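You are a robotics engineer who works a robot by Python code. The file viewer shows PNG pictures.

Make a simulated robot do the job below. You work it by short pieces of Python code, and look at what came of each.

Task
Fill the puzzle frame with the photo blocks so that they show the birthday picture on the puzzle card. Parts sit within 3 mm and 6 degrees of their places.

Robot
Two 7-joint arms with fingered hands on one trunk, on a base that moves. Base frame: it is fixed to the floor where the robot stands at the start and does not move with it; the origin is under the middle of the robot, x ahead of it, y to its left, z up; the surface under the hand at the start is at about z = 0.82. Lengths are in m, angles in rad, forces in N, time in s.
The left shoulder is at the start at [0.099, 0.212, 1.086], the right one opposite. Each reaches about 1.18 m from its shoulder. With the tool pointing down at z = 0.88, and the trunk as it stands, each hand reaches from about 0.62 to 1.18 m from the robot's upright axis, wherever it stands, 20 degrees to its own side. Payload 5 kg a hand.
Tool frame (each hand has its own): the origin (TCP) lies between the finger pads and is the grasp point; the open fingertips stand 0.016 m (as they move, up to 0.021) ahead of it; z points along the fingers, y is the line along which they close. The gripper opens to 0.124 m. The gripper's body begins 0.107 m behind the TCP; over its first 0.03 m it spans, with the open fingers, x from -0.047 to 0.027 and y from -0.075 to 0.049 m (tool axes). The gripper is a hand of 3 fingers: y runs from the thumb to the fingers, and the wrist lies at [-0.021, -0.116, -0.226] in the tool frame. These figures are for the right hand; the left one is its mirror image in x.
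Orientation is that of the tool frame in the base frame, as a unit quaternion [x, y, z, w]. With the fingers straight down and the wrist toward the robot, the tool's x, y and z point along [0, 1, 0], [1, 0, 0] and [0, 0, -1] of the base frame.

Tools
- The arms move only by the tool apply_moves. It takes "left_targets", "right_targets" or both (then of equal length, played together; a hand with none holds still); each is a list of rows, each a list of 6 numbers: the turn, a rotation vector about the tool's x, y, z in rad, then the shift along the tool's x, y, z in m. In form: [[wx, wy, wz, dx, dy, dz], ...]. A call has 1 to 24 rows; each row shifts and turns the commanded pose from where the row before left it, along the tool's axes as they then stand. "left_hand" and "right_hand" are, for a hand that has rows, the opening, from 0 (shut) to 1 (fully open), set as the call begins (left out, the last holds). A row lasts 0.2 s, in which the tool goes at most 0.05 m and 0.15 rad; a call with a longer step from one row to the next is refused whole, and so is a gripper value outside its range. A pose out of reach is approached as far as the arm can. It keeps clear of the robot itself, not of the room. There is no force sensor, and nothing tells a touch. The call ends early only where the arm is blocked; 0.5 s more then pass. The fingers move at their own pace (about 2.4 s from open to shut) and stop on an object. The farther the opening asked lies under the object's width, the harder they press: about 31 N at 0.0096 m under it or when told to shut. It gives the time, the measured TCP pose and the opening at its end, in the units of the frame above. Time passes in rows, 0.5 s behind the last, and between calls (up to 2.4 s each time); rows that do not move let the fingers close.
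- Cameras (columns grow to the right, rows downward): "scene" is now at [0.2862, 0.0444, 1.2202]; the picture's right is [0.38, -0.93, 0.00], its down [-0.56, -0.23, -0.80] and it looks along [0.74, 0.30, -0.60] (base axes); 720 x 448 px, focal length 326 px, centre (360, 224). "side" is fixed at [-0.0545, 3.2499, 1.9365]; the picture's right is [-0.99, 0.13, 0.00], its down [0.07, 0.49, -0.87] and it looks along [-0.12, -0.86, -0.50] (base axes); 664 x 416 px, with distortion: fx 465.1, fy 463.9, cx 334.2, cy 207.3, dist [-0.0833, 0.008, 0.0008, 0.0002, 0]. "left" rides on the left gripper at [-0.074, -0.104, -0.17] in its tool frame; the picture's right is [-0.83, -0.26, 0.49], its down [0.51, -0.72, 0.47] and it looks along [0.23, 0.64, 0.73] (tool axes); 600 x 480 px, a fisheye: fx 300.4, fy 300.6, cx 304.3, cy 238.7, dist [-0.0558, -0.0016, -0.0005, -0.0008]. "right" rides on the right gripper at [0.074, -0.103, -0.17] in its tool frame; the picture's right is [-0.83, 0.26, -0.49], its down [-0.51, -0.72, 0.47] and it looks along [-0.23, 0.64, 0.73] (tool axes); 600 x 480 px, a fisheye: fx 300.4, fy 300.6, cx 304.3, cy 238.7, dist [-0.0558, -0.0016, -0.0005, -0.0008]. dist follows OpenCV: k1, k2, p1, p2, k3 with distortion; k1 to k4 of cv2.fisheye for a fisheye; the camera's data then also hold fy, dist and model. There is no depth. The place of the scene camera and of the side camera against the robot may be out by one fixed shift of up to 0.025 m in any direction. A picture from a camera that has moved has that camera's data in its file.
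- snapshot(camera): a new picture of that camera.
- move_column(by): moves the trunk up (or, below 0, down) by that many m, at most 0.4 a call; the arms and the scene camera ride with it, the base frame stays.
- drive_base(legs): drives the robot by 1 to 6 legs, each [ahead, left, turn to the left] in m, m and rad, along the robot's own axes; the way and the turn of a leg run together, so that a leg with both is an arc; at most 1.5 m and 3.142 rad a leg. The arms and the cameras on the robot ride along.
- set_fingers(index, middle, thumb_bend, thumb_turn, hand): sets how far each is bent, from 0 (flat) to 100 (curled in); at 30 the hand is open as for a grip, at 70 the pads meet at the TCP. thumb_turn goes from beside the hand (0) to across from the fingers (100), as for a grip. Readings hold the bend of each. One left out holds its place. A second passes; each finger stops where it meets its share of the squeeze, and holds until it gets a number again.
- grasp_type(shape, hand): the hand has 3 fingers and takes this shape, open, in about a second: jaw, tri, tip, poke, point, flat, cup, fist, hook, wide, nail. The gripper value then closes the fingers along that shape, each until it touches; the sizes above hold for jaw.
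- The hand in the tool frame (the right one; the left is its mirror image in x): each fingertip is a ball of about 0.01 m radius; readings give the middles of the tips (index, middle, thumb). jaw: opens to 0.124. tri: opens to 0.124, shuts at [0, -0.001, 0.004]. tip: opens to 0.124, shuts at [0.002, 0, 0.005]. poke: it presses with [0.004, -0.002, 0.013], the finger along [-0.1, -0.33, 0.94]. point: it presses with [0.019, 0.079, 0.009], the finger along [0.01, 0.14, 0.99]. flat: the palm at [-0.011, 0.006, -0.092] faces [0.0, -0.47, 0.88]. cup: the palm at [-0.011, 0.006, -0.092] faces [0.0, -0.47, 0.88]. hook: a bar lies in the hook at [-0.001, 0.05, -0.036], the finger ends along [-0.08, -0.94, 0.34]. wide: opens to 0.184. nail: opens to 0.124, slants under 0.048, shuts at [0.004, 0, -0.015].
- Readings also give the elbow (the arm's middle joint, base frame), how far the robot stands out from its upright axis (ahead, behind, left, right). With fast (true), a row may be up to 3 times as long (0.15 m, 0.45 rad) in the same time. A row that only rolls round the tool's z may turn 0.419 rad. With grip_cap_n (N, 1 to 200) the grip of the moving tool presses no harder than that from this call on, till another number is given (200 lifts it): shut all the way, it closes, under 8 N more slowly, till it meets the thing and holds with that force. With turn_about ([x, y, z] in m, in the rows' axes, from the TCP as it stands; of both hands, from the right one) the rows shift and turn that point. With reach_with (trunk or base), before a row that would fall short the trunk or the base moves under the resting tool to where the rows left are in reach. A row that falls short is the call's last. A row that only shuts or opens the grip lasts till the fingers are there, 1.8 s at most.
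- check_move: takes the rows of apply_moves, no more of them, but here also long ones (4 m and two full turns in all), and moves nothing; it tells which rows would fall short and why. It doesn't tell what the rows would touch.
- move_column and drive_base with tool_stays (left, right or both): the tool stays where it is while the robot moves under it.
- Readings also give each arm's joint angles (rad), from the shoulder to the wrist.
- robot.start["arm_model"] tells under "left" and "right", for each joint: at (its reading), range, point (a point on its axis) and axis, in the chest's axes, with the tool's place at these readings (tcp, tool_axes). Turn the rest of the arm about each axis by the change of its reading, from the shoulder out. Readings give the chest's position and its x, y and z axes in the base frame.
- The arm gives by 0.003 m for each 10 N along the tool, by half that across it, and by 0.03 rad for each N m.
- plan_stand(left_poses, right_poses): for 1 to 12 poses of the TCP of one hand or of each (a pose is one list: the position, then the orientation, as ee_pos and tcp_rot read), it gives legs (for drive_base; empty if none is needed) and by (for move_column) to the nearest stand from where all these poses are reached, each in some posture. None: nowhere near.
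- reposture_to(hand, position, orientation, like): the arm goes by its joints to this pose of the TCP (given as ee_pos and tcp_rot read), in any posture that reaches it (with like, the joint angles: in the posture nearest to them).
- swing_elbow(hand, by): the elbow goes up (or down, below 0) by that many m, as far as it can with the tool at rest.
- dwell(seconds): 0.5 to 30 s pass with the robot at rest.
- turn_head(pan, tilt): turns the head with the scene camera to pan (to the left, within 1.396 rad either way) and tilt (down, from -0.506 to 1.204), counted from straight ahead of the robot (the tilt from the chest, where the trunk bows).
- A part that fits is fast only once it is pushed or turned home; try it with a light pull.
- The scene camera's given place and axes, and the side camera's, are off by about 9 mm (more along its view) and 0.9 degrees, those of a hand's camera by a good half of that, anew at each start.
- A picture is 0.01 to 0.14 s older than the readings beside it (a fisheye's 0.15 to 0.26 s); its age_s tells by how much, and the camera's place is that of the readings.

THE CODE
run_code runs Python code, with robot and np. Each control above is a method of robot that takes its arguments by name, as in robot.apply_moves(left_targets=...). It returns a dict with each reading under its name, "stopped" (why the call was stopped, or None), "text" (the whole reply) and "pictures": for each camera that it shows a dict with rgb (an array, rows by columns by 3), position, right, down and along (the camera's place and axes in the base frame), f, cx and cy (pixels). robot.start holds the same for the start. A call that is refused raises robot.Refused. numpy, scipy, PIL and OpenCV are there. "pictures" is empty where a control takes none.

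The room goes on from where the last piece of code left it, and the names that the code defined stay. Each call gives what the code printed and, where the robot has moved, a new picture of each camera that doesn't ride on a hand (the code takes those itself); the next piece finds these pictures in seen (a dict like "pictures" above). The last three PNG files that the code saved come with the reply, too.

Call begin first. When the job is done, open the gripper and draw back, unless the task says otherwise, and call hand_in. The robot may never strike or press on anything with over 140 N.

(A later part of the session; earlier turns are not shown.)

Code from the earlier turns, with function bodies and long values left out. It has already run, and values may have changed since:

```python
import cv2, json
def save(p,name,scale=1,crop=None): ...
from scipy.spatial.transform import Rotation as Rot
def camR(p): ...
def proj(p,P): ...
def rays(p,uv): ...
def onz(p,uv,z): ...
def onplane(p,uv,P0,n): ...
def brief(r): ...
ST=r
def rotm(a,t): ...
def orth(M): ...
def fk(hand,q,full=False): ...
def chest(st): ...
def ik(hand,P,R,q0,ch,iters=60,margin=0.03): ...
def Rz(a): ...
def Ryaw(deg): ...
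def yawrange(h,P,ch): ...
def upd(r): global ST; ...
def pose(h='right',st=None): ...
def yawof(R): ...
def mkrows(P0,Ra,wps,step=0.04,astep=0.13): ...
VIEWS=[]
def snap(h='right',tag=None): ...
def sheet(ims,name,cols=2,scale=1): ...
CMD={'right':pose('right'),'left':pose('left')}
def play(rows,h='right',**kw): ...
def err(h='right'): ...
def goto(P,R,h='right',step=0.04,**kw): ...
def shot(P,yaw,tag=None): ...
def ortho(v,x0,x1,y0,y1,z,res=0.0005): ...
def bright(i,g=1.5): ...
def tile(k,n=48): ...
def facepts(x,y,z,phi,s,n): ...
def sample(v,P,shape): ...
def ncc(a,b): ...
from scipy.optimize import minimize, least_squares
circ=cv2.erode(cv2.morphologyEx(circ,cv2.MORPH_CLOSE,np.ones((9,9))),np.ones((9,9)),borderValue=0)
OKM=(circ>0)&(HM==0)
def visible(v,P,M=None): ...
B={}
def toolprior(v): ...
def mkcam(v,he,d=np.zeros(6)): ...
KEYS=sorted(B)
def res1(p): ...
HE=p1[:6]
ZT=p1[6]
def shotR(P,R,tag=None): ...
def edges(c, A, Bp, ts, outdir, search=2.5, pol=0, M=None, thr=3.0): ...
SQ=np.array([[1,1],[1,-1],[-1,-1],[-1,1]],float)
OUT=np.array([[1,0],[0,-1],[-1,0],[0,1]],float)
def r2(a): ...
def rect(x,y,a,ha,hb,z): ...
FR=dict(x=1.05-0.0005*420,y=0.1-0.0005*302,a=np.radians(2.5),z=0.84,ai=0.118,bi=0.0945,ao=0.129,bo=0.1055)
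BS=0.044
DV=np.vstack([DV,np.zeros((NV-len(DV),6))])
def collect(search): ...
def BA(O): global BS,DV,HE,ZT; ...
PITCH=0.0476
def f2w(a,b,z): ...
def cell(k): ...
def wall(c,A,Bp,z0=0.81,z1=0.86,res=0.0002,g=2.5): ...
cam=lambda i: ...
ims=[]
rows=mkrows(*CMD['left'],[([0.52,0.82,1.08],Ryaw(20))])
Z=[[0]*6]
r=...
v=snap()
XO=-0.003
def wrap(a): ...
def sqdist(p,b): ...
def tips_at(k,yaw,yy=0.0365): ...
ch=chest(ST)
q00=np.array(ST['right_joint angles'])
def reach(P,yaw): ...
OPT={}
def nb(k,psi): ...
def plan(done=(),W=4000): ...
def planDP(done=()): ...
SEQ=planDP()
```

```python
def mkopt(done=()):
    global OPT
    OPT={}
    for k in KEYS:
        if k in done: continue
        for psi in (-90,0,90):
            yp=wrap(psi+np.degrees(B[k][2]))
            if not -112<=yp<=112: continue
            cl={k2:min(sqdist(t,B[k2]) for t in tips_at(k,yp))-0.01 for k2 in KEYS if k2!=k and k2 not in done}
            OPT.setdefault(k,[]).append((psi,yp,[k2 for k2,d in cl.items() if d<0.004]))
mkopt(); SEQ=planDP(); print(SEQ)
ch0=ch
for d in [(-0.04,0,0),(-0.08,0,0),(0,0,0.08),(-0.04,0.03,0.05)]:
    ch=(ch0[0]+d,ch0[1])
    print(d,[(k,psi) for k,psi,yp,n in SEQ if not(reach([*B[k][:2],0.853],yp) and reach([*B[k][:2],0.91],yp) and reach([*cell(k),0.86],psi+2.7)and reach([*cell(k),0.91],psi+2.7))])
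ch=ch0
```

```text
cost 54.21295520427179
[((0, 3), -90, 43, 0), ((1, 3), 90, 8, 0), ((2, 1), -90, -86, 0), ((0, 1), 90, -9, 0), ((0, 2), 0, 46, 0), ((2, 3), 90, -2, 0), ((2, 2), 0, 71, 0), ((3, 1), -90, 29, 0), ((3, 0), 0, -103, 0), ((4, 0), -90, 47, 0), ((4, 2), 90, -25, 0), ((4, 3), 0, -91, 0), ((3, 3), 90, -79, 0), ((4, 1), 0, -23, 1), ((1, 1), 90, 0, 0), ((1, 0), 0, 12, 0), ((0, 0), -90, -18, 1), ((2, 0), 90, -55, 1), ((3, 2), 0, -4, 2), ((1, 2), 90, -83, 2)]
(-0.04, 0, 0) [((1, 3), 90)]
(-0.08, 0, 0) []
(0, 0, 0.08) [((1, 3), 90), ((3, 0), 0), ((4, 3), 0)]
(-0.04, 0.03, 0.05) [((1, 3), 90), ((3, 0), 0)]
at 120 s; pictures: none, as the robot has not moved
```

```python
BL={k:dict(p=np.array(B[k]),z=ZT,s='tray') for k in KEYS}
ZSEAT=ZT+0.004; BH=0.022
def polymask(polys):
    m=np.zeros((480,600),np.uint8)
    for p in polys: cv2.fillPoly(m,[np.array(p,np.int32)],1)
    return (circ>0)&(m==0)
MASK_MID=polymask([[[292,262],[305,228],[330,190],[362,178],[385,150],[425,150],[600,225],[600,480],[530,480],[520,400],[470,380],[440,325],[365,378],[330,392],[290,388],[272,365],[276,330],[295,320],[322,316],[328,294],[318,284],[298,282]]])
def occluded(C,P,boxes):
    P=np.atleast_2d(P); o=np.zeros(len(P),bool)
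    for ctr,Rb in boxes:
        a=Rb.T@(C-ctr); d=(P-C)@Rb; h=np.array([BS/2+.0015,BS/2+.0015,BH/2+.0015])
        with np.errstate(divide='ignore',invalid='ignore'):
            t1=(-h-a)/d; t2=(h-a)/d
        tn=np.minimum(t1,t2).max(1); tf=np.maximum(t1,t2).min(1)
        o|=(tn<tf)&(tn<1)&(tf>0)
    return o
def boxof(b): return np.r_[b['p'][:2],b['z']-BH/2],Rz(b['p'][2])
HELD=None  # dict(k, t: top centre in tool frame, R: block axes in tool frame)
def measure(c,search,M,rng=0.36):
    O=[]; C0=c['position']; boxes={k:boxof(b) for k,b in BL.items() if b['s'] in('tray','placed')}
    if HELD:
        P,R=c['tool']; Rb=R@HELD['R']; boxes['h']=(P+R@HELD['t']-Rb[:,2]*BH/2,Rb)
    near={k:b for k,b in boxes.items() if np.linalg.norm(b[0]-C0)<rng+0.06}
    for j,k in enumerate(KEYS):
        b=BL[k]
        if k not in near: continue
        x,y,a=b['p']; d=np.array([x,y,b['z']])-C0
        if np.linalg.norm(d)>rng or -d[2]/np.linalg.norm(d)<0.6: continue
        C=rect(x,y,a,BS/2,BS/2,b['z'])
        for e in range(4):
            ts=np.array([.12,.27,.42,.58,.73,.88])
            if HELD: ts=ts[~occluded(C0,C[e]+(C[(e+1)%4]-C[e])*ts[:,None],[boxes['h']])]
            if len(ts):
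                for t,uv,n,g in edges(c,C[e],C[(e+1)%4],ts,np.r_[r2(a)@OUT[e],0],search,0,M): O.append((j,e,t,*uv,*n))
    filled=[boxof(b)[0] for b in BL.values() if b['s']=='placed']
    for j,(ha,hb) in ((20,(FR['ai'],FR['bi'])),(21,(FR['ao'],FR['bo']))):
        C=rect(FR['x'],FR['y'],FR['a'],ha,hb,FR['z'])
        for e in range(4):
            od=np.r_[r2(FR['a'])@OUT[e],0]; nn=5 if e%2 else 4
            ts=np.concatenate([(np.arange(nn)+f)/nn for f in(.2,.35,.5,.65,.8)])
            side=(C0-C[e])@od
            if j==20 or side<0: pol=1
            elif side>0.06: pol=-1
            else: continue
            P=C[e]+(C[(e+1)%4]-C[e])*ts[:,None]
            ok=(np.linalg.norm(P-C0,axis=1)<rng)&~occluded(C0,P,near.values())
            if j==20:
                for f in filled: ok&=np.linalg.norm((P-f)[:,:2],axis=1)>0.036
            if ok.any():
                for t,uv,n,g in edges(c,C[e],C[(e+1)%4],ts[ok],od,search+0.3,pol,M,thr=2): O.append((j,e,t,*uv,*n))
    return np.array(O)
def rob(rr): return np.sign(rr)*np.sqrt(np.log1p(rr**2))
def obspts(O,free=(),fp=None):
    tab=np.array([[*BL[k]['p'],BS/2,BS/2,BL[k]['z']] for k in KEYS]+[[FR['x'],FR['y'],FR['a'],FR['ai'],FR['bi'],FR['z']],[FR['x'],FR['y'],FR['a'],FR['ao'],FR['bo'],FR['z']]])
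    for n,k in enumerate(free): tab[KEYS.index(k),:3]+=fp[3*n:3*n+3]
    oj,oe,t=O[:,0].astype(int),O[:,1].astype(int),O[:,2]; tab=tab[oj]
    l=(SQ[oe]*(1-t[:,None])+SQ[(oe+1)%4]*t[:,None])*tab[:,3:5]; cs,sn=np.cos(tab[:,2]),np.sin(tab[:,2])
    return np.c_[tab[:,0]+cs*l[:,0]-sn*l[:,1],tab[:,1]+sn*l[:,0]+cs*l[:,1],tab[:,5]]
def localize(v,M=None,free=(),verbose=True,searches=(3.5,2.0,1.5)):
    M=MASK_MID if M is None else M
    D=np.zeros(6); sig=np.array([.0008,.0008,.0006,.001,.001,.002])
    for search in searches:
        O=measure(mkcam(v,HE,D),search,M)
        def res(p):
            r=((proj(mkcam(v,HE,p[:6]),obspts(O,free,p[6:]))-O[:,3:5])*O[:,5:7]).sum(1); res.r=r
            return np.r_[rob(r/(0.4 if search<3 else 1.0)),p[:6]/sig,p[6:]/np.tile([.004,.004,.1],len(free))]
        o=least_squares(res,np.r_[D,np.zeros(3*len(free))],x_scale=0.001,max_nfev=20); res(o.x); D=o.x[:6]
        for n,k in enumerate(free): BL[k]['p']=BL[k]['p']+o.x[6+3*n:9+3*n]
    c=mkcam(v,HE,D); v['D']=D; v['c']=c; v['O']=O; v['r']=res.r
    bad={(KEYS+['fi','fo'])[j]:round(float(np.median(np.abs(res.r[O[:,0]==j]))),2) for j in set(O[:,0].astype(int)) if np.median(np.abs(res.r[O[:,0]==j]))>0.35}
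    if verbose or bad: print('  loc n',len(O),'med %.2f'%np.median(np.abs(res.r)),'D',(D*1000).round(1),bad if bad else '')
    return c['tool']
def overlay(v,name=None,crop=(200,200,420,420),sc=4,g=1.6,extra=()):
    c=v['c']; im=cv2.resize(bright(v['rgb'][crop[1]:crop[3],crop[0]:crop[2]],g),None,fx=sc,fy=sc,interpolation=cv2.INTER_CUBIC)
    f=lambda uv:((np.array(uv)-crop[:2]+0.5)*sc-0.5)
    for o in v['O']:
        cv2.circle(im,tuple(int(round(x)) for x in f(o[3:5])),1,(0,255,255),-1)
    for Pq,col in extra:
        pts=np.concatenate([np.linspace(Pq[i],Pq[(i+1)%len(Pq)],6) for i in range(len(Pq))])
        cv2.polylines(im,[np.round(f(proj(c,pts))*8).astype(np.int32)],True,col,1,cv2.LINE_AA,3)
    if name: save(im,name)
    return im
def look(M=None,free=(),wait=0.5,verbose=True,**kw):
    global EST
    if wait: upd(robot.dwell(seconds=wait))
    v=snap(); EST=localize(v,M,free,verbose,**kw); return v
def moveto(wps,step=0.04,**kw):
    # wps relative to the best estimate of the true pose
    global EST
    r=play(mkrows(*EST,wps,step),**kw); EST=pose() if r['stopped'] else (np.array(wps[-1][0],float),wps[-1][1]); return r
def perr(P,R): 
    return ((EST[0]-P)*1000).round(2),np.degrees(Rot.from_matrix(EST[1]@R.T).as_rotvec()).round(2)
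def pickpose(k,psi,z):
    yp=wrap(psi+np.degrees(BL[k]['p'][2])); R=Ryaw(yp)
    return np.r_[BL[k]['p'][:2]-R[:2,0]*XO,z],R
r=upd(robot.drive_base(legs=[[-0.075,0,0]])); brief(r)
EST=pose(); CMD['right']=pose()
k,psi=(0,3),-90
moveto([([0.8,0.15,0.94],Ryaw(10)),pickpose(k,psi,0.895)],right_hand=0.47)
v=look(); print(perr(*pickpose(k,psi,0.895)))
overlay(v,'a.png',(0,0,600,480),2)
```

```text
{'stopped': None, 'time_s': 121.4, 'left_ee_pos': [0.4469, 0.8201, 1.0784], 'left_tcp_rot': [0.573, 0.82, -0.001, -0.003], 'right_ee_pos': [0.7727, -0.0514, 0.9448], 'right_tcp_rot': [0.868, 0.497, -0.001, -0.004], 'robot x, y, heading': [0.04, 0.2148, 0.003], 'chest position': [0.1267, 0.2152, 1.1015]}
  loc n 133 med 0.11 D [-0.2  0.3 -0.1  0.5 -0.3 -1.4] 
(array([-1.95, -2.8 , -0.66]), array([-0.05, -0.15,  0.17]))
at 125 s; pictures: scene, side, a.png
```

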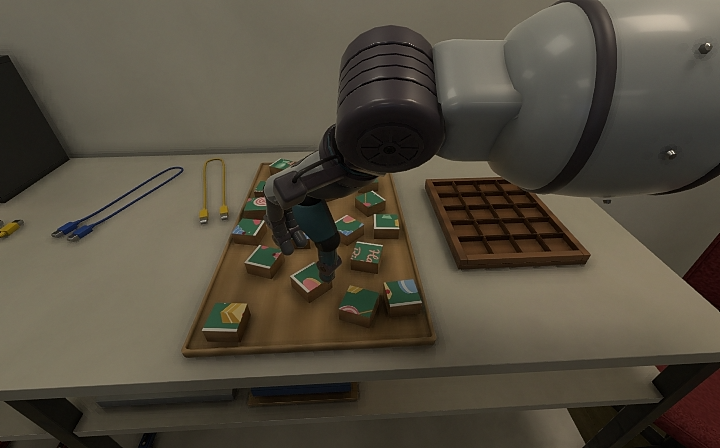

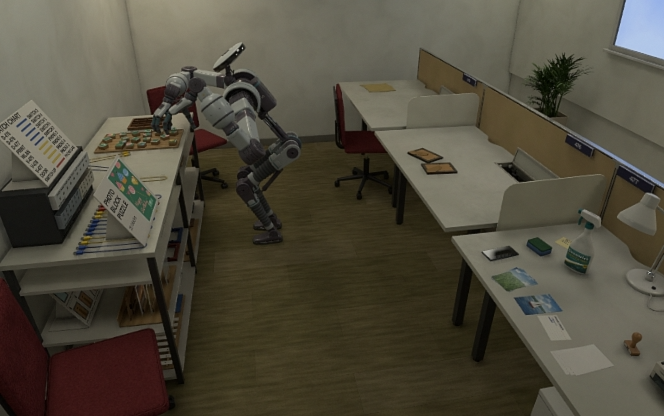

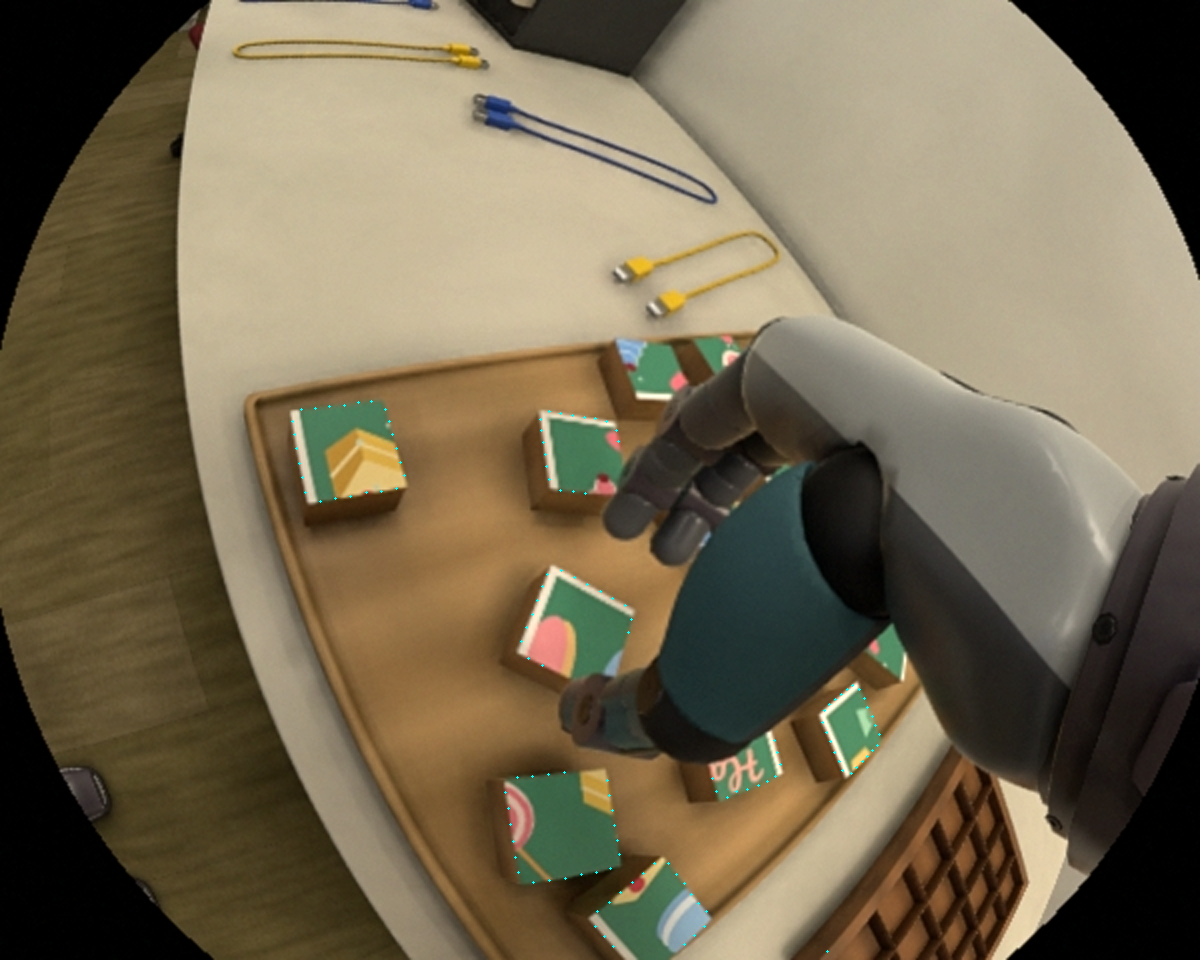

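```python
for z in (0.872,0.872,0.8525):
    moveto([pickpose(k,psi,z)],step=0.01)
    v=look(); print(perr(*pickpose(k,psi,z)),ST['right_fingertips'],ST['right_grip_width'])
overlay(v,'a.png')
```

```text
loc n 106 med 0.10 D [-0.5 -0.9 -0.2  0.8  0.1 -1. ] 
(array([1.57, 1.6 , 0.87]), array([-0.03, -0.15,  0.14])) [[0.0085, 0.0387, 0.0058], [-0.0157, 0.0396, 0.0051], [0.0, -0.0403, 0.0035]] 0.0552
  loc n 106 med 0.11 D [ 1.3 -0.7  0.   1.   0.3 -0.7] {'fo': 0.36}
(array([-0.04,  0.29,  0.84]), array([-0.08,  0.33, -0.39])) [[0.0085, 0.0387, 0.0058], [-0.0157, 0.0396, 0.0051], [0.0, -0.0403, 0.0035]] 0.0552
  loc n 98 med 0.11 D [-0.1 -0.4 -0.4  0.8  0.7 -0.4] 
(array([-0.05,  0.16,  0.06]), array([ 0.03, -0.24,  0.15])) [[0.0085, 0.0387, 0.0058], [-0.0157, 0.0396, 0.0051], [0.0, -0.0403, 0.0035]] 0.0552
at 129 s; pictures: scene, side, a.png
```

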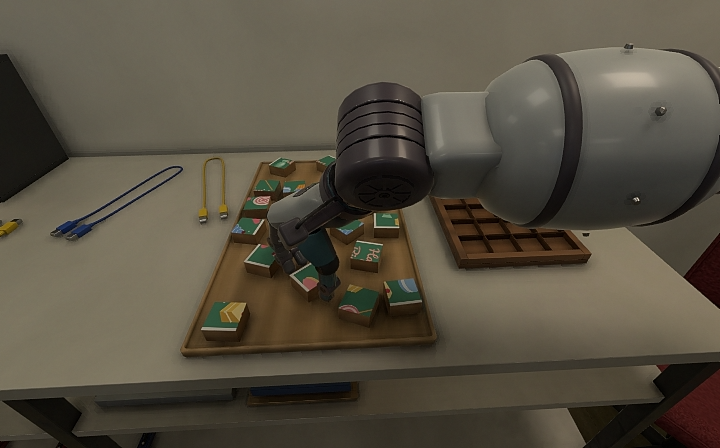

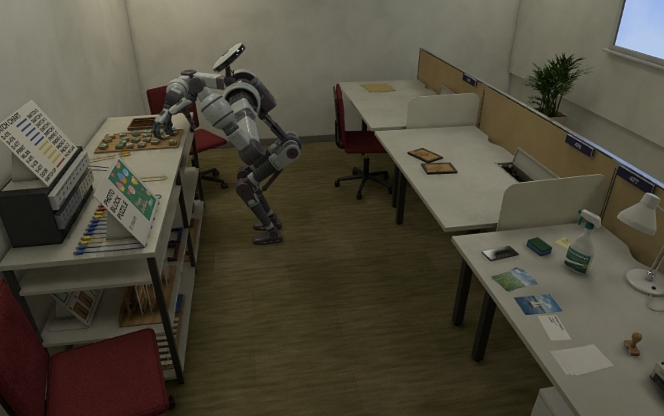

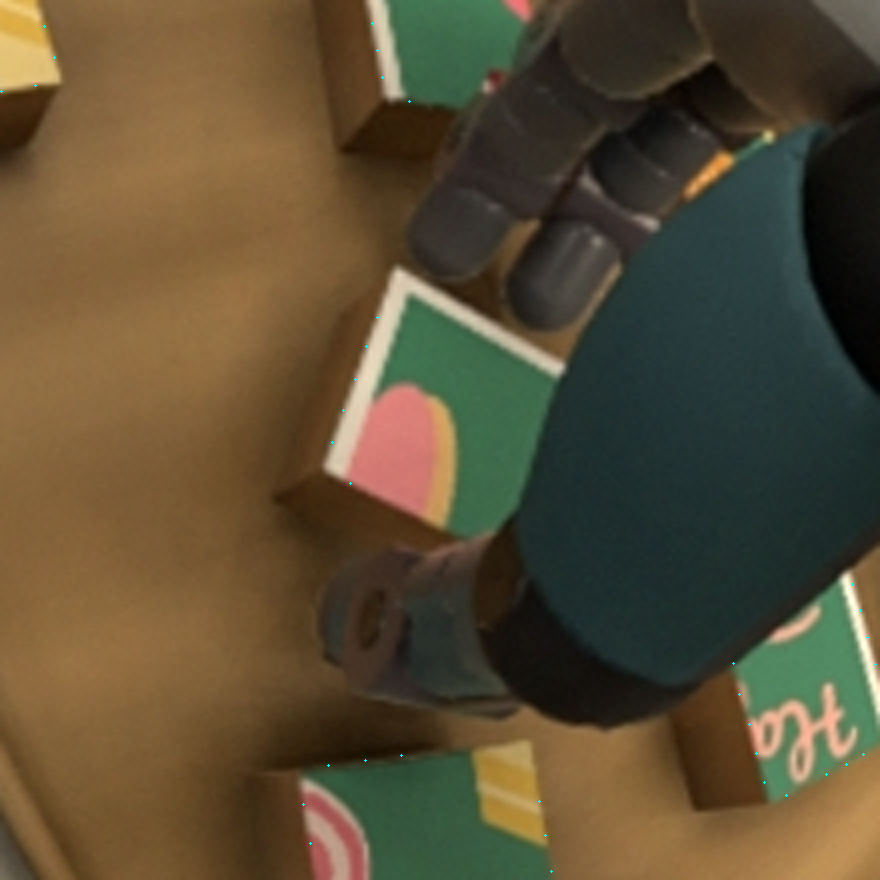

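```python
r=play(Z,right_hand=0.0,grip_cap_n=8); print(r['time_s'],r['right_grip_width'],r['right_fingertips'],r['right_bend'])
r=play(Z*3); print(r['time_s'],r['right_grip_width'],r['right_fingertips'],r['right_bend'])
b0=BL[k]['p'].copy()
v1=look(free=[k]); print(perr(*pickpose(k,psi,0.8525)),BL[k]['p']-b0)
P,R=EST
HELD=dict(k=k,t=R.T@(np.r_[BL[k]['p'][:2],ZT]-P),R=R.T@Rz(BL[k]['p'][2])); BL[k]['s']='held'
print(HELD)
moveto([(P+[0,0,0.035],R)],step=0.008)
v2=look(); print(ST['right_grip_width'],ST['right_fingertips'])
def heldrect(c,dz=0):
    P,R=c['tool']; return P+(np.c_[SQ*BS/2,np.full(4,dz)]@HELD['R'].T+HELD['t'])@R.T
cr=(250,230,370,380)
sheet([overlay(x,None,cr,6,extra=[(heldrect(x['c']),(255,0,0))]) for x in (v1,v2)],'a.png')
```

```text
130.1 0.0402 [[0.008, 0.0299, 0.0055], [-0.0154, 0.0306, 0.0045], [-0.0003, -0.0295, 0.0035]] [57.0, 57.0, 57.0, 100.0]
130.8 0.0401 [[0.0076, 0.0294, 0.0048], [-0.0154, 0.0306, 0.0045], [-0.0003, -0.0295, 0.0035]] [57.0, 57.0, 57.0, 100.0]
  loc n 98 med 0.10 D [-0.1 -0.4 -0.4  0.8  0.7 -0.4] 
(array([0.02, 0.15, 0.02]), array([ 0.03, -0.24, -0.15])) [-2.81755289e-05  7.01543354e-05  5.12030165e-03]
{'k': (0, 3), 't': array([-0.00308949, -0.00011064,  0.00099526]), 'R': array([[ 0.9999936 , -0.0025883 , -0.00246928],
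       [-0.00257977, -0.99999071,  0.00345313],
       [-0.00247819, -0.00344674, -0.99999099]])}
  loc n 92 med 0.12 D [ 0.5  0.3 -0.7  0.3  0.1 -0.6] 
0.0401 [[0.0076, 0.0294, 0.0048], [-0.0154, 0.0306, 0.0045], [-0.0003, -0.0295, 0.0035]]
at 133 s; pictures: scene, side, a.png
```

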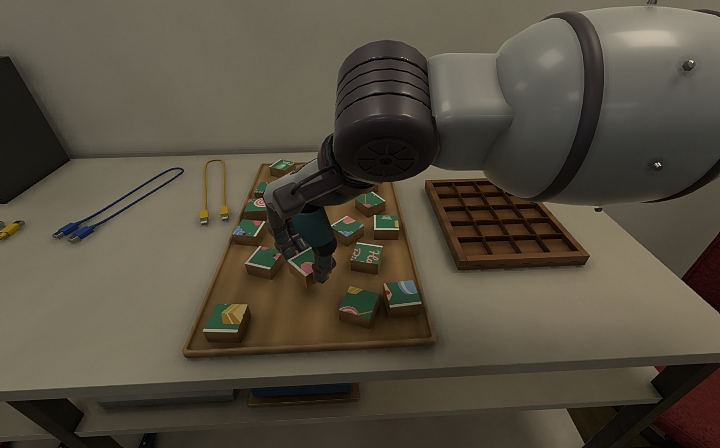

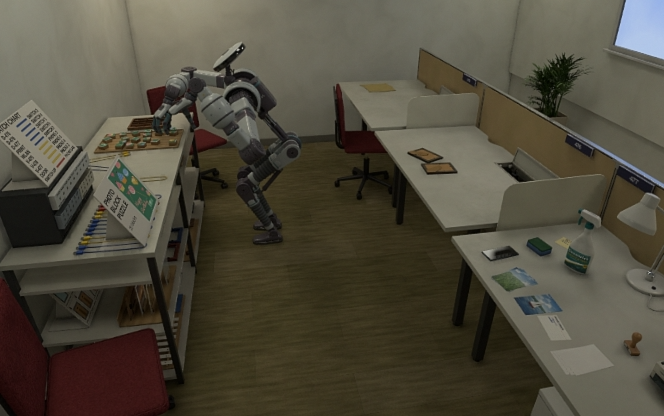

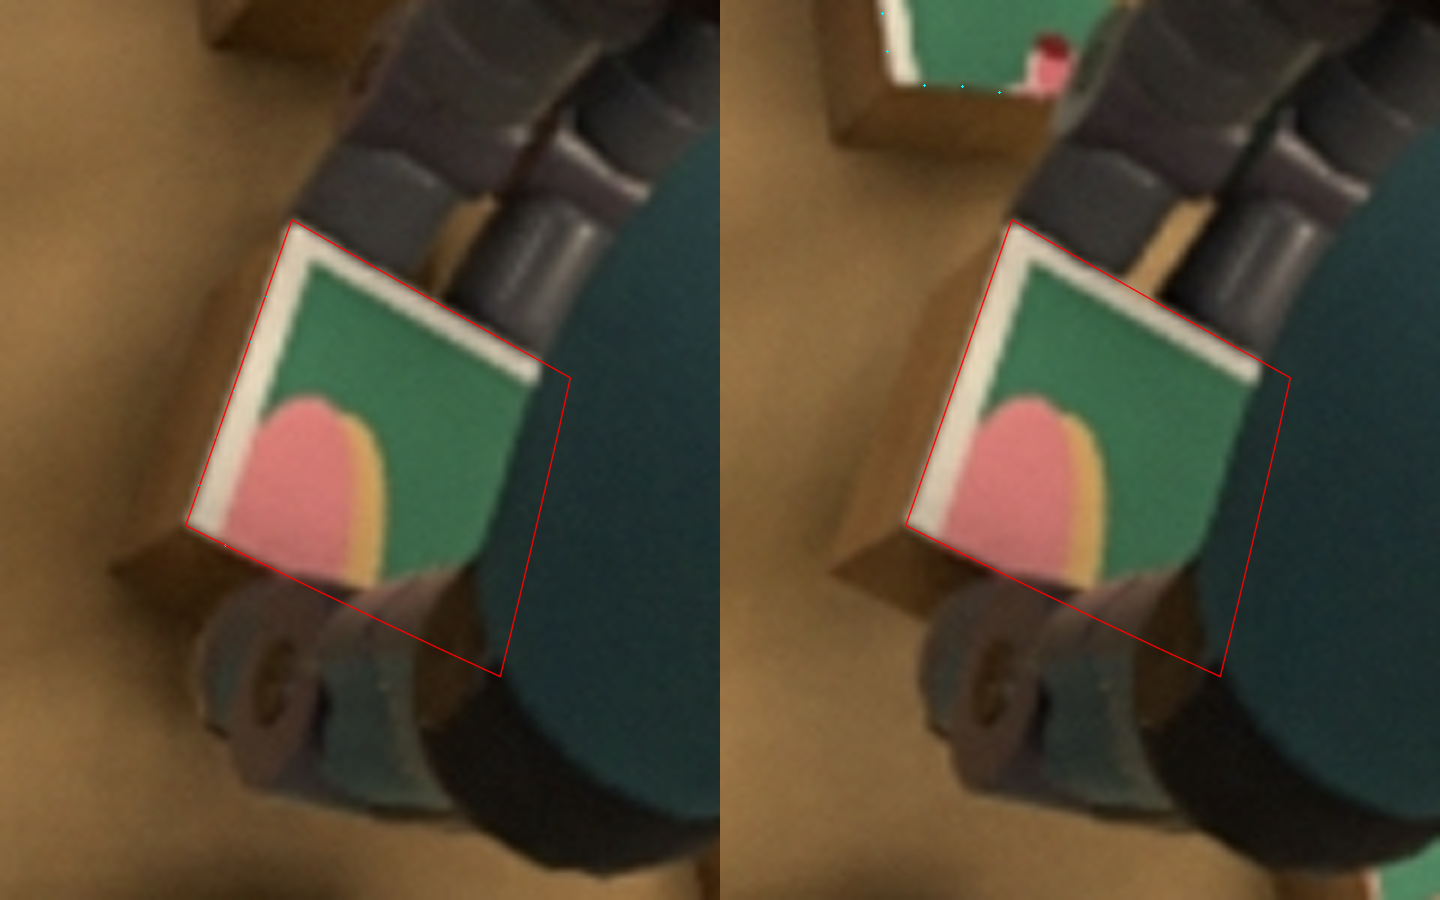

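```python
MASK_HELD=polymask([[[338,286],[345,255],[420,200],[600,225],[600,480],[280,480],[275,340],[290,322],[310,324],[327,318]]])
def heldfit(v,update=True,full=False,verbose=True):
    global HELD
    c=dict(v['c']) if 'c' in v else mkcam(v,HE); P,R=c['tool']; t0,Rh0=HELD['t'].copy(),HELD['R'].copy(); p=np.zeros(6)
    sig=np.array([.003,.003,.002,.05,.05,.06]) if full else np.array([.003,.003,1e-5,1e-4,1e-4,.06])
    def pts(p,l): return P+(l@(Rot.from_rotvec(p[3:]).as_matrix()@Rh0).T+t0+p[:3])@R.T
    L=np.c_[SQ*BS/2,np.zeros(4)]
    for search in (3.0,1.8,1.5):
        C=pts(p,L); O=[]
        for e in range(4):
            od=(C[e]+C[(e+1)%4])/2-C.mean(0); od/=np.linalg.norm(od)
            for t,uv,n,g in edges(c,C[e],C[(e+1)%4],np.linspace(.07,.93,14),od,search,0,MASK_HELD): O.append((*(L[e]*(1-t)+L[(e+1)%4]*t),*uv,*n))
        O=np.array(O)
        def res(p):
            res.r=((proj(c,pts(p,O[:,:3]))-O[:,3:5])*O[:,5:7]).sum(1); return np.r_[rob(res.r/(0.4 if search<3 else 1)),p/sig]
        p=least_squares(res,p,x_scale=0.001,max_nfev=20).x; res(p)
    if update: HELD['t']=t0+p[:3]; HELD['R']=Rot.from_rotvec(p[3:]).as_matrix()@Rh0
    if verbose: print('  held n',len(O),'med %.2f'%np.median(np.abs(res.r)),'shift',(p[:3]*1000).round(2),np.degrees(p[3:]).round(2))
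    return p,np.median(np.abs(res.r))
heldfit(v1); heldfit(v2,False); heldfit(v2,False,True)
def placepose(ztop,k=None,off=(0,0)):
    k=k or HELD['k']; R=Rz(FR['a'])@HELD['R'].T
    return np.r_[cell(k)+off,ztop]-R@HELD['t'],R
def blockerr(k=None):
    k=k or HELD['k']; P,R=EST; c=P+R@HELD['t']; e=r2(-FR['a'])@(c[:2]-cell(k)); a=np.degrees(Rot.from_matrix(Rz(-FR['a'])@R@HELD['R']).as_rotvec())
    return np.r_[e*1000,c[2]*1000],a
def show_be(): 
    e,a=blockerr(); print('  block err',e.round(2),a.round(2)); return e,a
P,R=EST
moveto([(np.r_[P[:2],0.90],R),placepose(0.90),(*placepose(0.88),0.01)])
v=look(); heldfit(v,False); show_be()
for i in range(3):
    moveto([placepose(0.8685)],step=0.006); v=look(); heldfit(v,False); show_be()
overlay(v,'a.png',(100,150,420,470),3,2.0,extra=[(heldrect(v['c']),(255,0,0)),(heldrect(v['c'],-BH),(255,255,0)),(rect(*cell(k),FR['a'],.0229,.0229,FR['z']),(0,255,0))])
```

```text
held n 28 med 0.04 shift [-0.01 -0.12  0.  ] [0.   0.   0.05]
  held n 28 med 0.08 shift [ 0.02 -0.03  0.  ] [ 0.    0.   -0.01]
  held n 28 med 0.07 shift [-0.02  0.08  0.07] [ 0.34 -0.12  0.  ]
  loc n 26 med 0.05 D [-0.4 -0.7  0.3 -0.1  0.1 -0.3] 
  held n 28 med 0.09 shift [ 0.05 -0.51  0.  ] [ 0.    0.   -0.76]
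  block err [-1.3000e-01  6.1000e-01  8.7873e+02] [-0.07 -0.03  0.11]
  loc n 39 med 0.08 D [-0.5 -1.6  0.5 -0.3  0.1 -0.3] 
  held n 28 med 0.07 shift [ 0.13 -0.53  0.  ] [ 0.    0.   -0.83]
  block err [-1.2800e+00  9.0000e-02  8.6806e+02] [-0.09  0.    0.09]
  loc n 30 med 0.06 D [-0.   0.1  0.3  0.   0.1 -1.1] 
  held n 28 med 0.10 shift [ 0.13 -0.53  0.  ] [ 0.   -0.   -0.71]
  block err [8.900e-01 4.500e-01 8.692e+02] [ 0.41 -0.07 -0.33]
  loc n 39 med 0.07 D [-0.9 -0.6  0.1 -0.2 -0.1 -0.8] 
  held n 28 med 0.13 shift [ 0.11 -0.52 -0.  ] [-0.   -0.    0.78]
  block err [-6.0000e-01 -4.8000e-01  8.6896e+02] [-0.17  0.04  0.14]
at 142 s; pictures: scene, side, a.png
```

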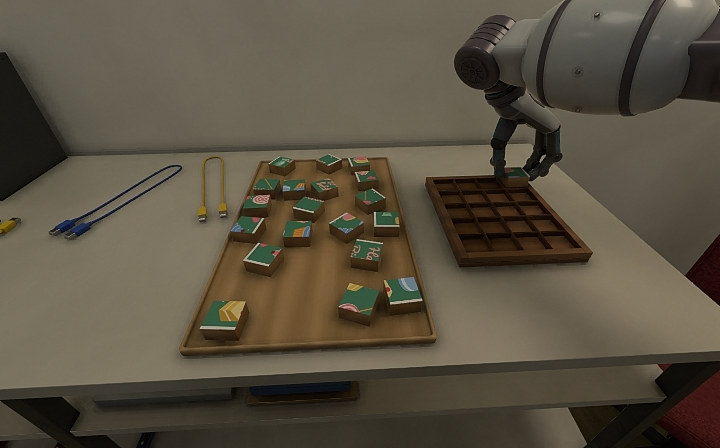

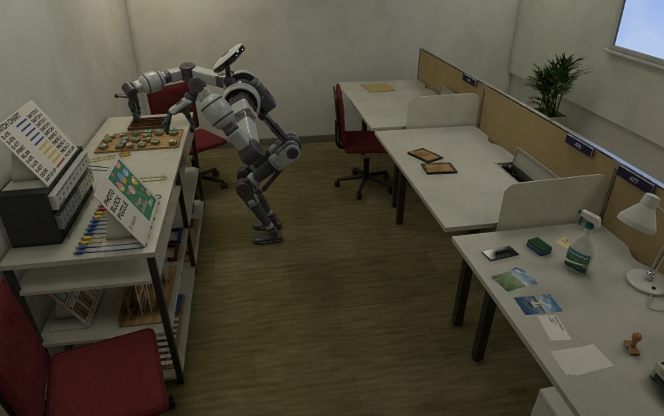

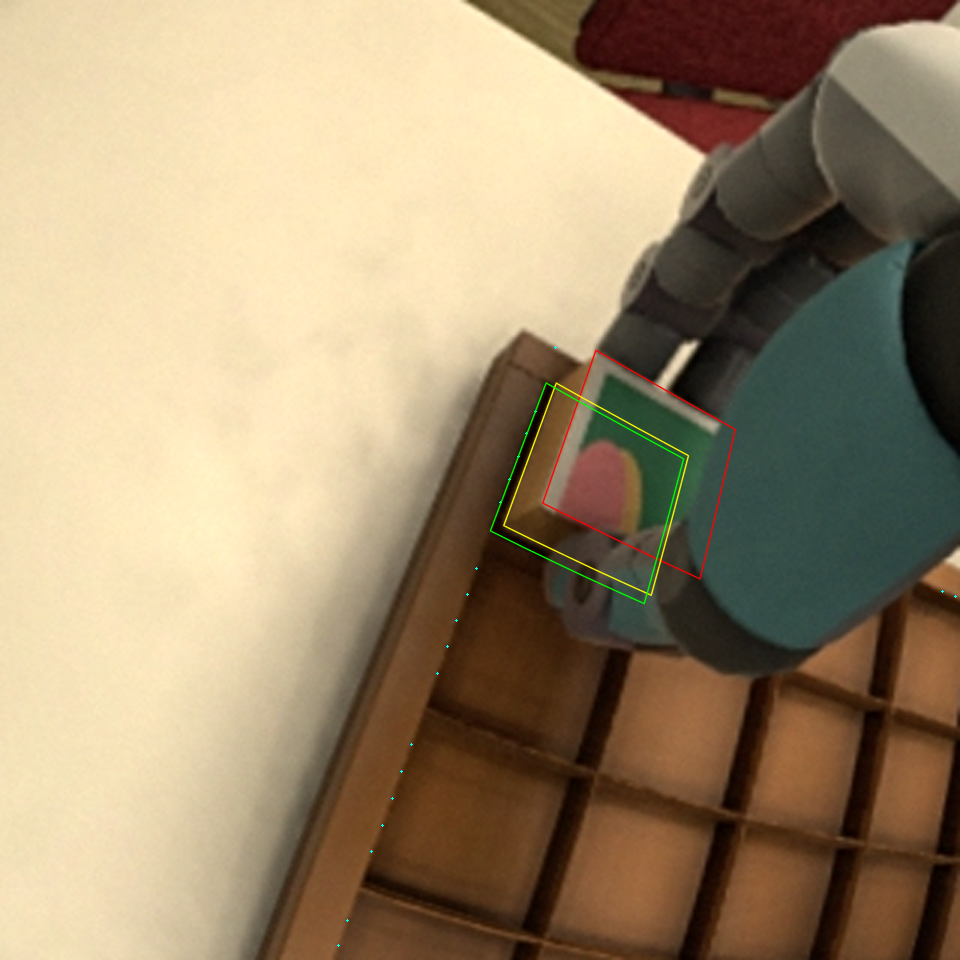

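```python
PK=dict(hf=0.0229,ht=0.0229,zf=0.8335,zt=0.8435,pitch=PITCH)
def pocket_edges(c,search,M,boxes,rng=0.34):
    # returns rows: row,col,e,kind,t,u,v,nx,ny
    C0=c['position']; O=[]
    for k in KEYS:
        if BL[k]['s']=='placed': continue
        ctr=cell(k)
        if np.linalg.norm(np.r_[ctr,0.84]-C0)>rng: continue
        for e in range(4):
            od=np.r_[r2(FR['a'])@OUT[e],0]; side=(C0[:2]-ctr)@od[:2]-0.023
            rim=(e==0 and k[0]==0) or (e==2 and k[0]==4) or (e==1 and k[1]==3) or (e==3 and k[1]==0)
            if side<-0.05: kind=0; C=rect(*ctr,FR['a'],PK['hf'],PK['hf'],PK['zf'])
            elif side>0.04 and not rim: kind=1; C=rect(*ctr,FR['a'],PK['ht'],PK['ht'],PK['zt'])
            else: continue
            ts=np.array([.35,.5,.65]); P=C[e]+(C[(e+1)%4]-C[e])*ts[:,None]
            ok=~occluded(C0,P,boxes)&~occluded(C0,P-od*0.003,boxes)&~occluded(C0,P+od*0.002,boxes)
            if ok.any():
                for t,uv,n,g in edges(c,C[e],C[(e+1)%4],ts[ok],od,search,-1,M,thr=1.5): O.append((*k,e,kind,t,*uv,*n))
    return np.array(O).reshape(-1,9)
def pocket_pts(O,pk=None):
    pk=pk or PK; e=O[:,2].astype(int); t=O[:,4]; kind=O[:,3]
    l=(SQ[e]*(1-t[:,None])+SQ[(e+1)%4]*t[:,None])*np.where(kind==0,pk['hf'],pk['ht'])[:,None]+np.c_[2-O[:,0],1.5-O[:,1]]*pk['pitch']
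    return np.c_[l@r2(FR['a']).T+[FR['x'],FR['y']],np.where(kind==0,pk['zf'],pk['zt'])]
data=[(cam(i),pocket_edges(cam(i),2.0,OKM,[])) for i in (1,2,15,16,17,18,19,26,27,28,29)]
def res(p):
    pk=dict(zip(('hf','ht','zf','zt','pitch'),p)); return np.concatenate([((proj(c,pocket_pts(O,pk))-O[:,5:7])*O[:,7:9]).sum(1) for c,O in data])
p0=np.array(list(PK.values())); o=least_squares(lambda p:rob(res(p)/0.4),p0,x_scale=1e-3)
print(len(res(p0)),np.median(np.abs(res(p0))),np.median(np.abs(res(o.x))),o.x.round(5))
PK=dict(zip(('hf','ht','zf','zt','pitch'),o.x))
A=np.vstack([O for c,O in data]); rr=res(o.x)
for kind in (0,1):
    for e in range(4):
        m=(A[:,3]==kind)&(A[:,2]==e); print(kind,e,m.sum(),np.median(rr[m]).round(2),rr[m].std().round(2))
```

```text
1140 0.6574809178710708 0.14510965187358799 [0.0224  0.02419 0.83321 0.84422 0.04765]
0 0 246 -0.08 0.17
0 1 196 0.04 0.21
0 2 133 0.05 0.26
0 3 146 0.04 0.42
1 0 61 -0.13 0.21
1 1 65 0.1 0.27
1 2 152 -0.03 0.23
1 3 141 0.06 0.48
at 142 s; pictures: none, as the robot has not moved
```

```python
np.set_printoptions(suppress=True,linewidth=160)
PITCH=0.04763
def allboxes(c):
    boxes=[boxof(b) for k,b in BL.items() if b['s']=='placed']
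    if HELD:
        P,R=c['tool']; Rb=R@HELD['R']; boxes.append((P+R@HELD['t']-Rb[:,2]*BH/2,Rb))
    return boxes
def localize(v,M=None,free=(),verbose=True,searches=(3.5,2.0,1.5)):
    M=MASK_MID if M is None else M
    D=np.zeros(6); sig=np.array([.0008,.0008,.0006,.001,.001,.002])
    for search in searches:
        c=mkcam(v,HE,D); O=measure(c,search,M).reshape(-1,7); Q=pocket_edges(c,min(search,2.5),M,allboxes(c)); QP=pocket_pts(Q)
        uv=np.vstack([O[:,3:5],Q[:,5:7]]); nr=np.vstack([O[:,5:7],Q[:,7:9]]); w=np.r_[np.full(len(O),0.4),np.full(len(Q),0.6)]*(1 if search<3 else 2.5)
        def res(p):
            r=((proj(mkcam(v,HE,p[:6]),np.vstack([obspts(O,free,p[6:]),QP]))-uv)*nr).sum(1); res.r=r
            return np.r_[rob(r/w),p[:6]/sig,p[6:]/np.tile([.004,.004,.1],len(free))]
        o=least_squares(res,np.r_[D,np.zeros(3*len(free))],x_scale=0.001,max_nfev=20); res(o.x); D=o.x[:6]
        for n,k in enumerate(free): BL[k]['p']=BL[k]['p']+o.x[6+3*n:9+3*n]
    c=mkcam(v,HE,D); v['D']=D; v['c']=c; v['O']=np.c_[np.zeros((len(uv),3)),uv,nr]; v['r']=res.r; ro=np.abs(res.r[:len(O)])
    bad={(KEYS+['fi','fo'])[j]:round(float(np.median(ro[O[:,0]==j])),2) for j in set(O[:,0].astype(int)) if np.median(ro[O[:,0]==j])>0.45 and (O[:,0]==j).sum()>3}
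    v['bad']=bad
    if verbose or bad: print('  loc n',len(O),len(Q),'med %.2f'%np.median(np.abs(res.r)),'D',(D*1000).round(1),bad if bad else '')
    return c['tool']
for vv in VIEWS[-4:]:
    EST=localize(vv); heldfit(vv,verbose=False); show_be()
def step(d,n=1):
    P,R=EST; moveto([(P+np.array(d)/1000,R,np.linalg.norm(d)/1000/n+1e-9)])
for d in ([0,0,0],[0,0,0],[0.3,0,0],[0.3,0,0],[0.3,0,0],[0,0.3,0],[0,0.3,0],[0,0.3,0],[-0.3,0,0],[-0.3,0,0],[0,0,1],[0,0,-1]):
    step(d); v=look(verbose=False); heldfit(v,verbose=False); print(d,end=''); e,a=blockerr(); print(e.round(2),a.round(2),(EST[0]*1000).round(2),ST['right_joint angles'],ST['chest position'][2])
```

```text
loc n 26 58 med 0.08 D [-0.3 -0.5  0.9  0.   0.6 -0.6] 
  block err [ -0.01   1.34 879.29] [-0.05 -0.    0.85]
  loc n 39 64 med 0.19 D [-0.4 -1.4  1.  -0.1  0.1 -0.6] 
  block err [ -1.16   0.8  868.5 ] [-0.07  0.    0.91]
  loc n 28 58 med 0.15 D [ 0.   0.3  0.8  0.1  0.3 -1.9] 
  block err [  1.01   1.19 869.76] [ 0.41 -0.06  0.35]
  loc n 38 65 med 0.17 D [-0.9 -0.6  0.5 -0.1 -0.1 -1. ] 
  block err [ -0.5    0.15 869.34] [-0.16  0.04 -0.64]
[0, 0, 0][ -0.06   0.19 869.07] [-0.16  0.04  0.05] [ 941.56 -118.12  870.06] [2.37, 0.614, -1.833, 1.307, 1.21, -1.826, 2.149] 1.0959
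[0, 0, 0][ -0.06   0.06 869.08] [-0.16  0.05  0.93] [ 941.52 -118.15  870.07] [2.37, 0.614, -1.833, 1.307, 1.21, -1.826, 2.149] 1.0959
[0.3, 0, 0][ -0.06   0.05 869.1 ] [-0.16  0.05  0.87] [ 941.54 -118.15  870.09] [2.37, 0.614, -1.833, 1.307, 1.21, -1.826, 2.149] 1.0959
[0.3, 0, 0][  0.95   0.02 868.83] [-0.13  0.07  0.97] [ 942.53 -118.13  869.82] [2.368, 0.613, -1.833, 1.304, 1.21, -1.824, 2.147] 1.0959
[0.3, 0, 0][  0.99   0.07 869.79] [-0.19  0.07  0.9 ] [ 942.58 -118.07  870.77] [2.37, 0.613, -1.833, 1.304, 1.21, -1.826, 2.145] 1.0959
[0, 0.3, 0][  1.02   0.15 869.82] [-0.19  0.07  0.88] [ 942.6  -117.99  870.81] [2.37, 0.613, -1.833, 1.304, 1.21, -1.826, 2.145] 1.0959
[0, 0.3, 0][  1.1    1.05 869.72] [-0.13  0.02  0.98] [ 942.62 -117.13  870.71] [2.368, 0.611, -1.831, 1.304, 1.21, -1.826, 2.147] 1.0959
[0, 0.3, 0][  1.34   1.3  869.7 ] [-0.14  0.01 -0.18] [ 942.61 -117.15  870.69] [2.368, 0.611, -1.831, 1.304, 1.21, -1.826, 2.147] 1.0959
[-0.3, 0, 0][  0.9    1.2  868.33] [-0.17  0.06  0.46] [ 942.54 -117.2   869.32] [2.367, 0.611, -1.831, 1.304, 1.21, -1.826, 2.147] 1.0959
[-0.3, 0, 0][  0.99   1.28 869.16] [-0.11  0.05  0.5 ] [ 942.61 -117.12  870.15] [2.368, 0.611, -1.831, 1.304, 1.21, -1.826, 2.147] 1.0959
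[0, 0, 1][  0.02   2.26 869.99] [-0.14  0.08  0.38] [ 941.59 -116.17  870.98] [2.368, 0.613, -1.829, 1.307, 1.21, -1.829, 2.149] 1.0959
[0, 0, -1][ -0.09   2.22 868.85] [-0.13  0.1   0.44] [ 941.5  -116.23  869.84] [2.367, 0.613, -1.829, 1.307, 1.21, -1.827, 2.15] 1.0959
at 153 s; pictures: scene, side
```

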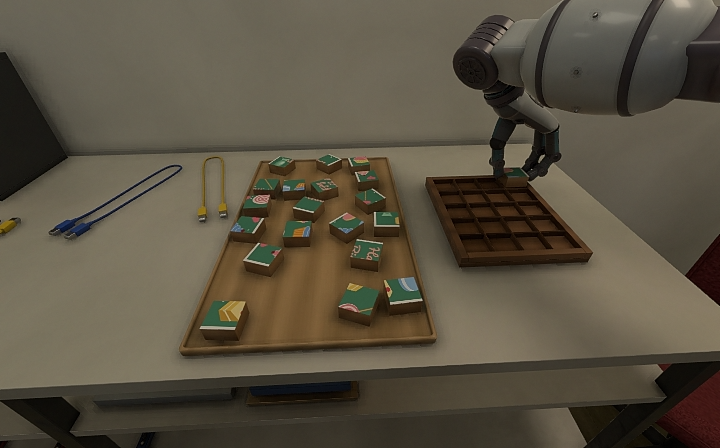

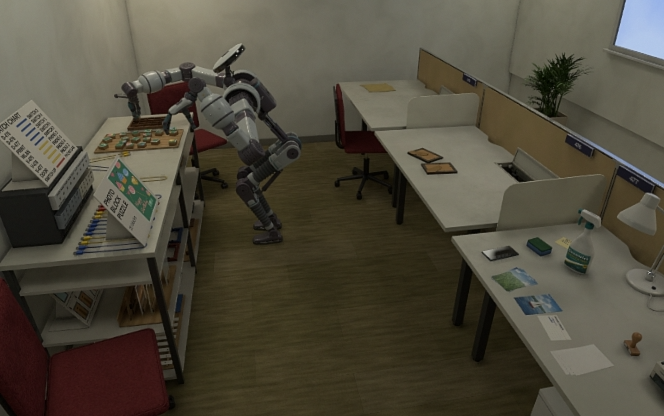

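```python
def heldstate(): 
    a=np.degrees(np.arctan2(HELD['R'][1,0],HELD['R'][0,0])); return np.r_[HELD['t'][:2]*1000,(a+45)%90-45].round(2)
def jit(n=6):
    out=[]
    for i in range(n):
        v=look(verbose=False); p,m=heldfit(v,verbose=False); out.append([*heldstate(),round(m,2)])
    print(np.array(out).T,ST['right_grip_width'],ST['right_fingertips'])
jit()
play(Z,right_hand=0.0,grip_cap_n=16); jit()
heldfit(VIEWS[-1],False,True)
```

```text
[[-2.93 -2.94 -2.92 -3.66 -3.26 -3.26]
 [-0.83 -0.81 -0.82 -0.85 -0.98 -0.93]
 [-0.49 -0.58 -0.54 -2.05 -1.22 -1.11]
 [ 0.12  0.09  0.11  0.07  0.11  0.14]] 0.0385 [[0.0081, 0.0289, 0.0045], [-0.0147, 0.0299, 0.0034], [-0.0011, -0.031, 0.0037]]
[[-3.22 -3.21 -3.21 -3.2  -3.22 -3.2 ]
 [-0.9  -0.9  -0.86 -0.88 -0.87 -0.92]
 [-0.8  -0.78 -0.85 -0.81 -0.71 -0.82]
 [ 0.09  0.08  0.09  0.09  0.09  0.09]] 0.0373 [[0.0079, 0.028, 0.0053], [-0.0153, 0.0294, 0.0059], [-0.0004, -0.0299, 0.0043]]
  held n 28 med 0.11 shift [-0.06  0.03  0.01] [-0.19 -0.52  0.05]
at 160 s; pictures: scene, side
```

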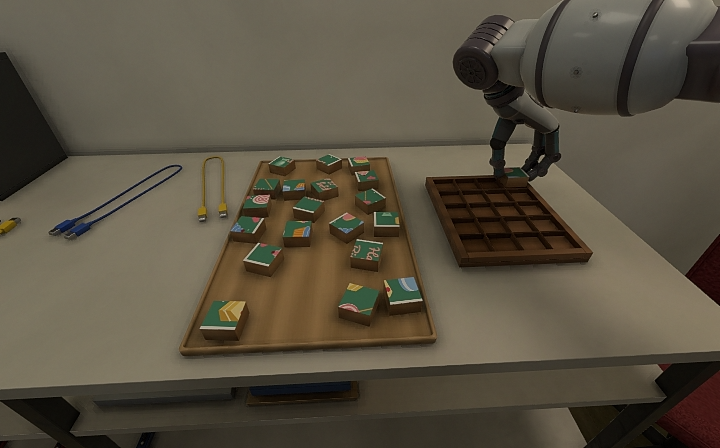

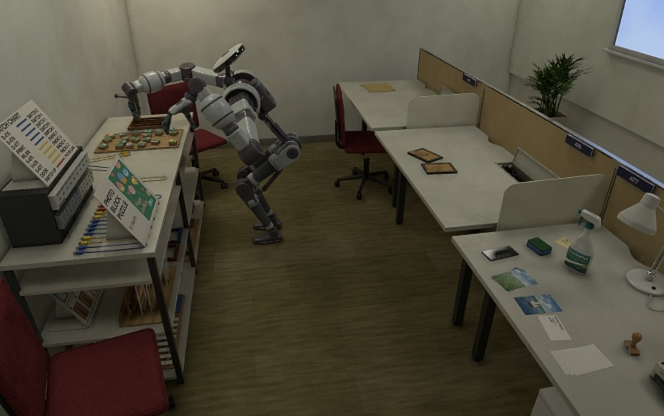

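```python
OFFS=[]
def note_off():
    OFFS.append(np.r_[EST[0]-CMD['right'][0],Rot.from_matrix(EST[1]@CMD['right'][1].T).as_rotvec()])
def smove(P,R,step=0.004,nlast=4,**kw):
    global EST
    o=np.mean(OFFS[-nlast:],0); EST=(CMD['right'][0]+o[:3],Rot.from_rotvec(o[3:]).as_matrix()@CMD['right'][1])
    return moveto([(P,R)],step,**kw)
def hlook(update=True,tag=''):
    v=look(verbose=False); p,m=heldfit(v,update,verbose=False); e,a=blockerr()
    print(tag,'err',e.round(2),a.round(2),'inhand shift',(p[:2]*1000).round(2),np.degrees(p[5]).round(2),'res %.2f'%m,'D',(v['D'][:3]*1000).round(1)); v['hs']=(p,m); return v,e,a
v,e,a=hlook(); note_off()
for z in (0.869,0.868,0.8675,0.867):
    smove(*placepose(z)); v,e,a=hlook(); note_off()
smove(*placepose(0.8625),step=0.0015); v,e,a=hlook(False); heldfit(v,False,True)
def pview(v,name='a.png'):
    return overlay(v,name,(220,210,380,400),5,2.0,extra=[(heldrect(v['c']),(255,0,0)),(heldrect(v['c'],-BH),(255,255,0)),(rect(*cell(HELD['k']),FR['a'],.0229,.0229,FR['z']),(0,255,0))])
pview(v)
```

```text
err [ -0.41   2.19 868.8 ] [-0.13  0.1   0.7 ] inhand shift [-0.02  0.04] 0.06 res 0.10 D [0.1 0.5 0.6]
 err [  0.68  -0.41 869.01] [-0.12  0.06  0.2 ] inhand shift [0.01 0.03] 0.03 res 0.12 D [-0.1  0.3  0.5]
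 err [ -0.43  -0.34 868.67] [-0.14  0.06  0.21] inhand shift [-0.02 -0.04] -0.0 res 0.08 D [ 0.2 -0.8  0.9]
 err [ -0.29  -1.16 867.69] [-0.21  0.07 -0.85] inhand shift [ 0.26 -0.08] 0.54 res 0.18 D [-0.2 -0.5  0.6]
 err [  0.12   0.64 866.04] [ 0.01  0.1  -0.31] inhand shift [0.07 0.  ] 0.26 res 0.11 D [ 0.6 -0.1  0.6]
 err [  1.02  -0.31 863.61] [-0.04  0.02 -0.32] inhand shift [-0.01 -0.04] -0.23 res 0.10 D [-0.7  0.2 -0.3]
  held n 28 med 0.08 shift [-0.12  0.    0.03] [-0.17 -0.75 -0.09]
at 166 s; pictures: scene, side, a.png
```

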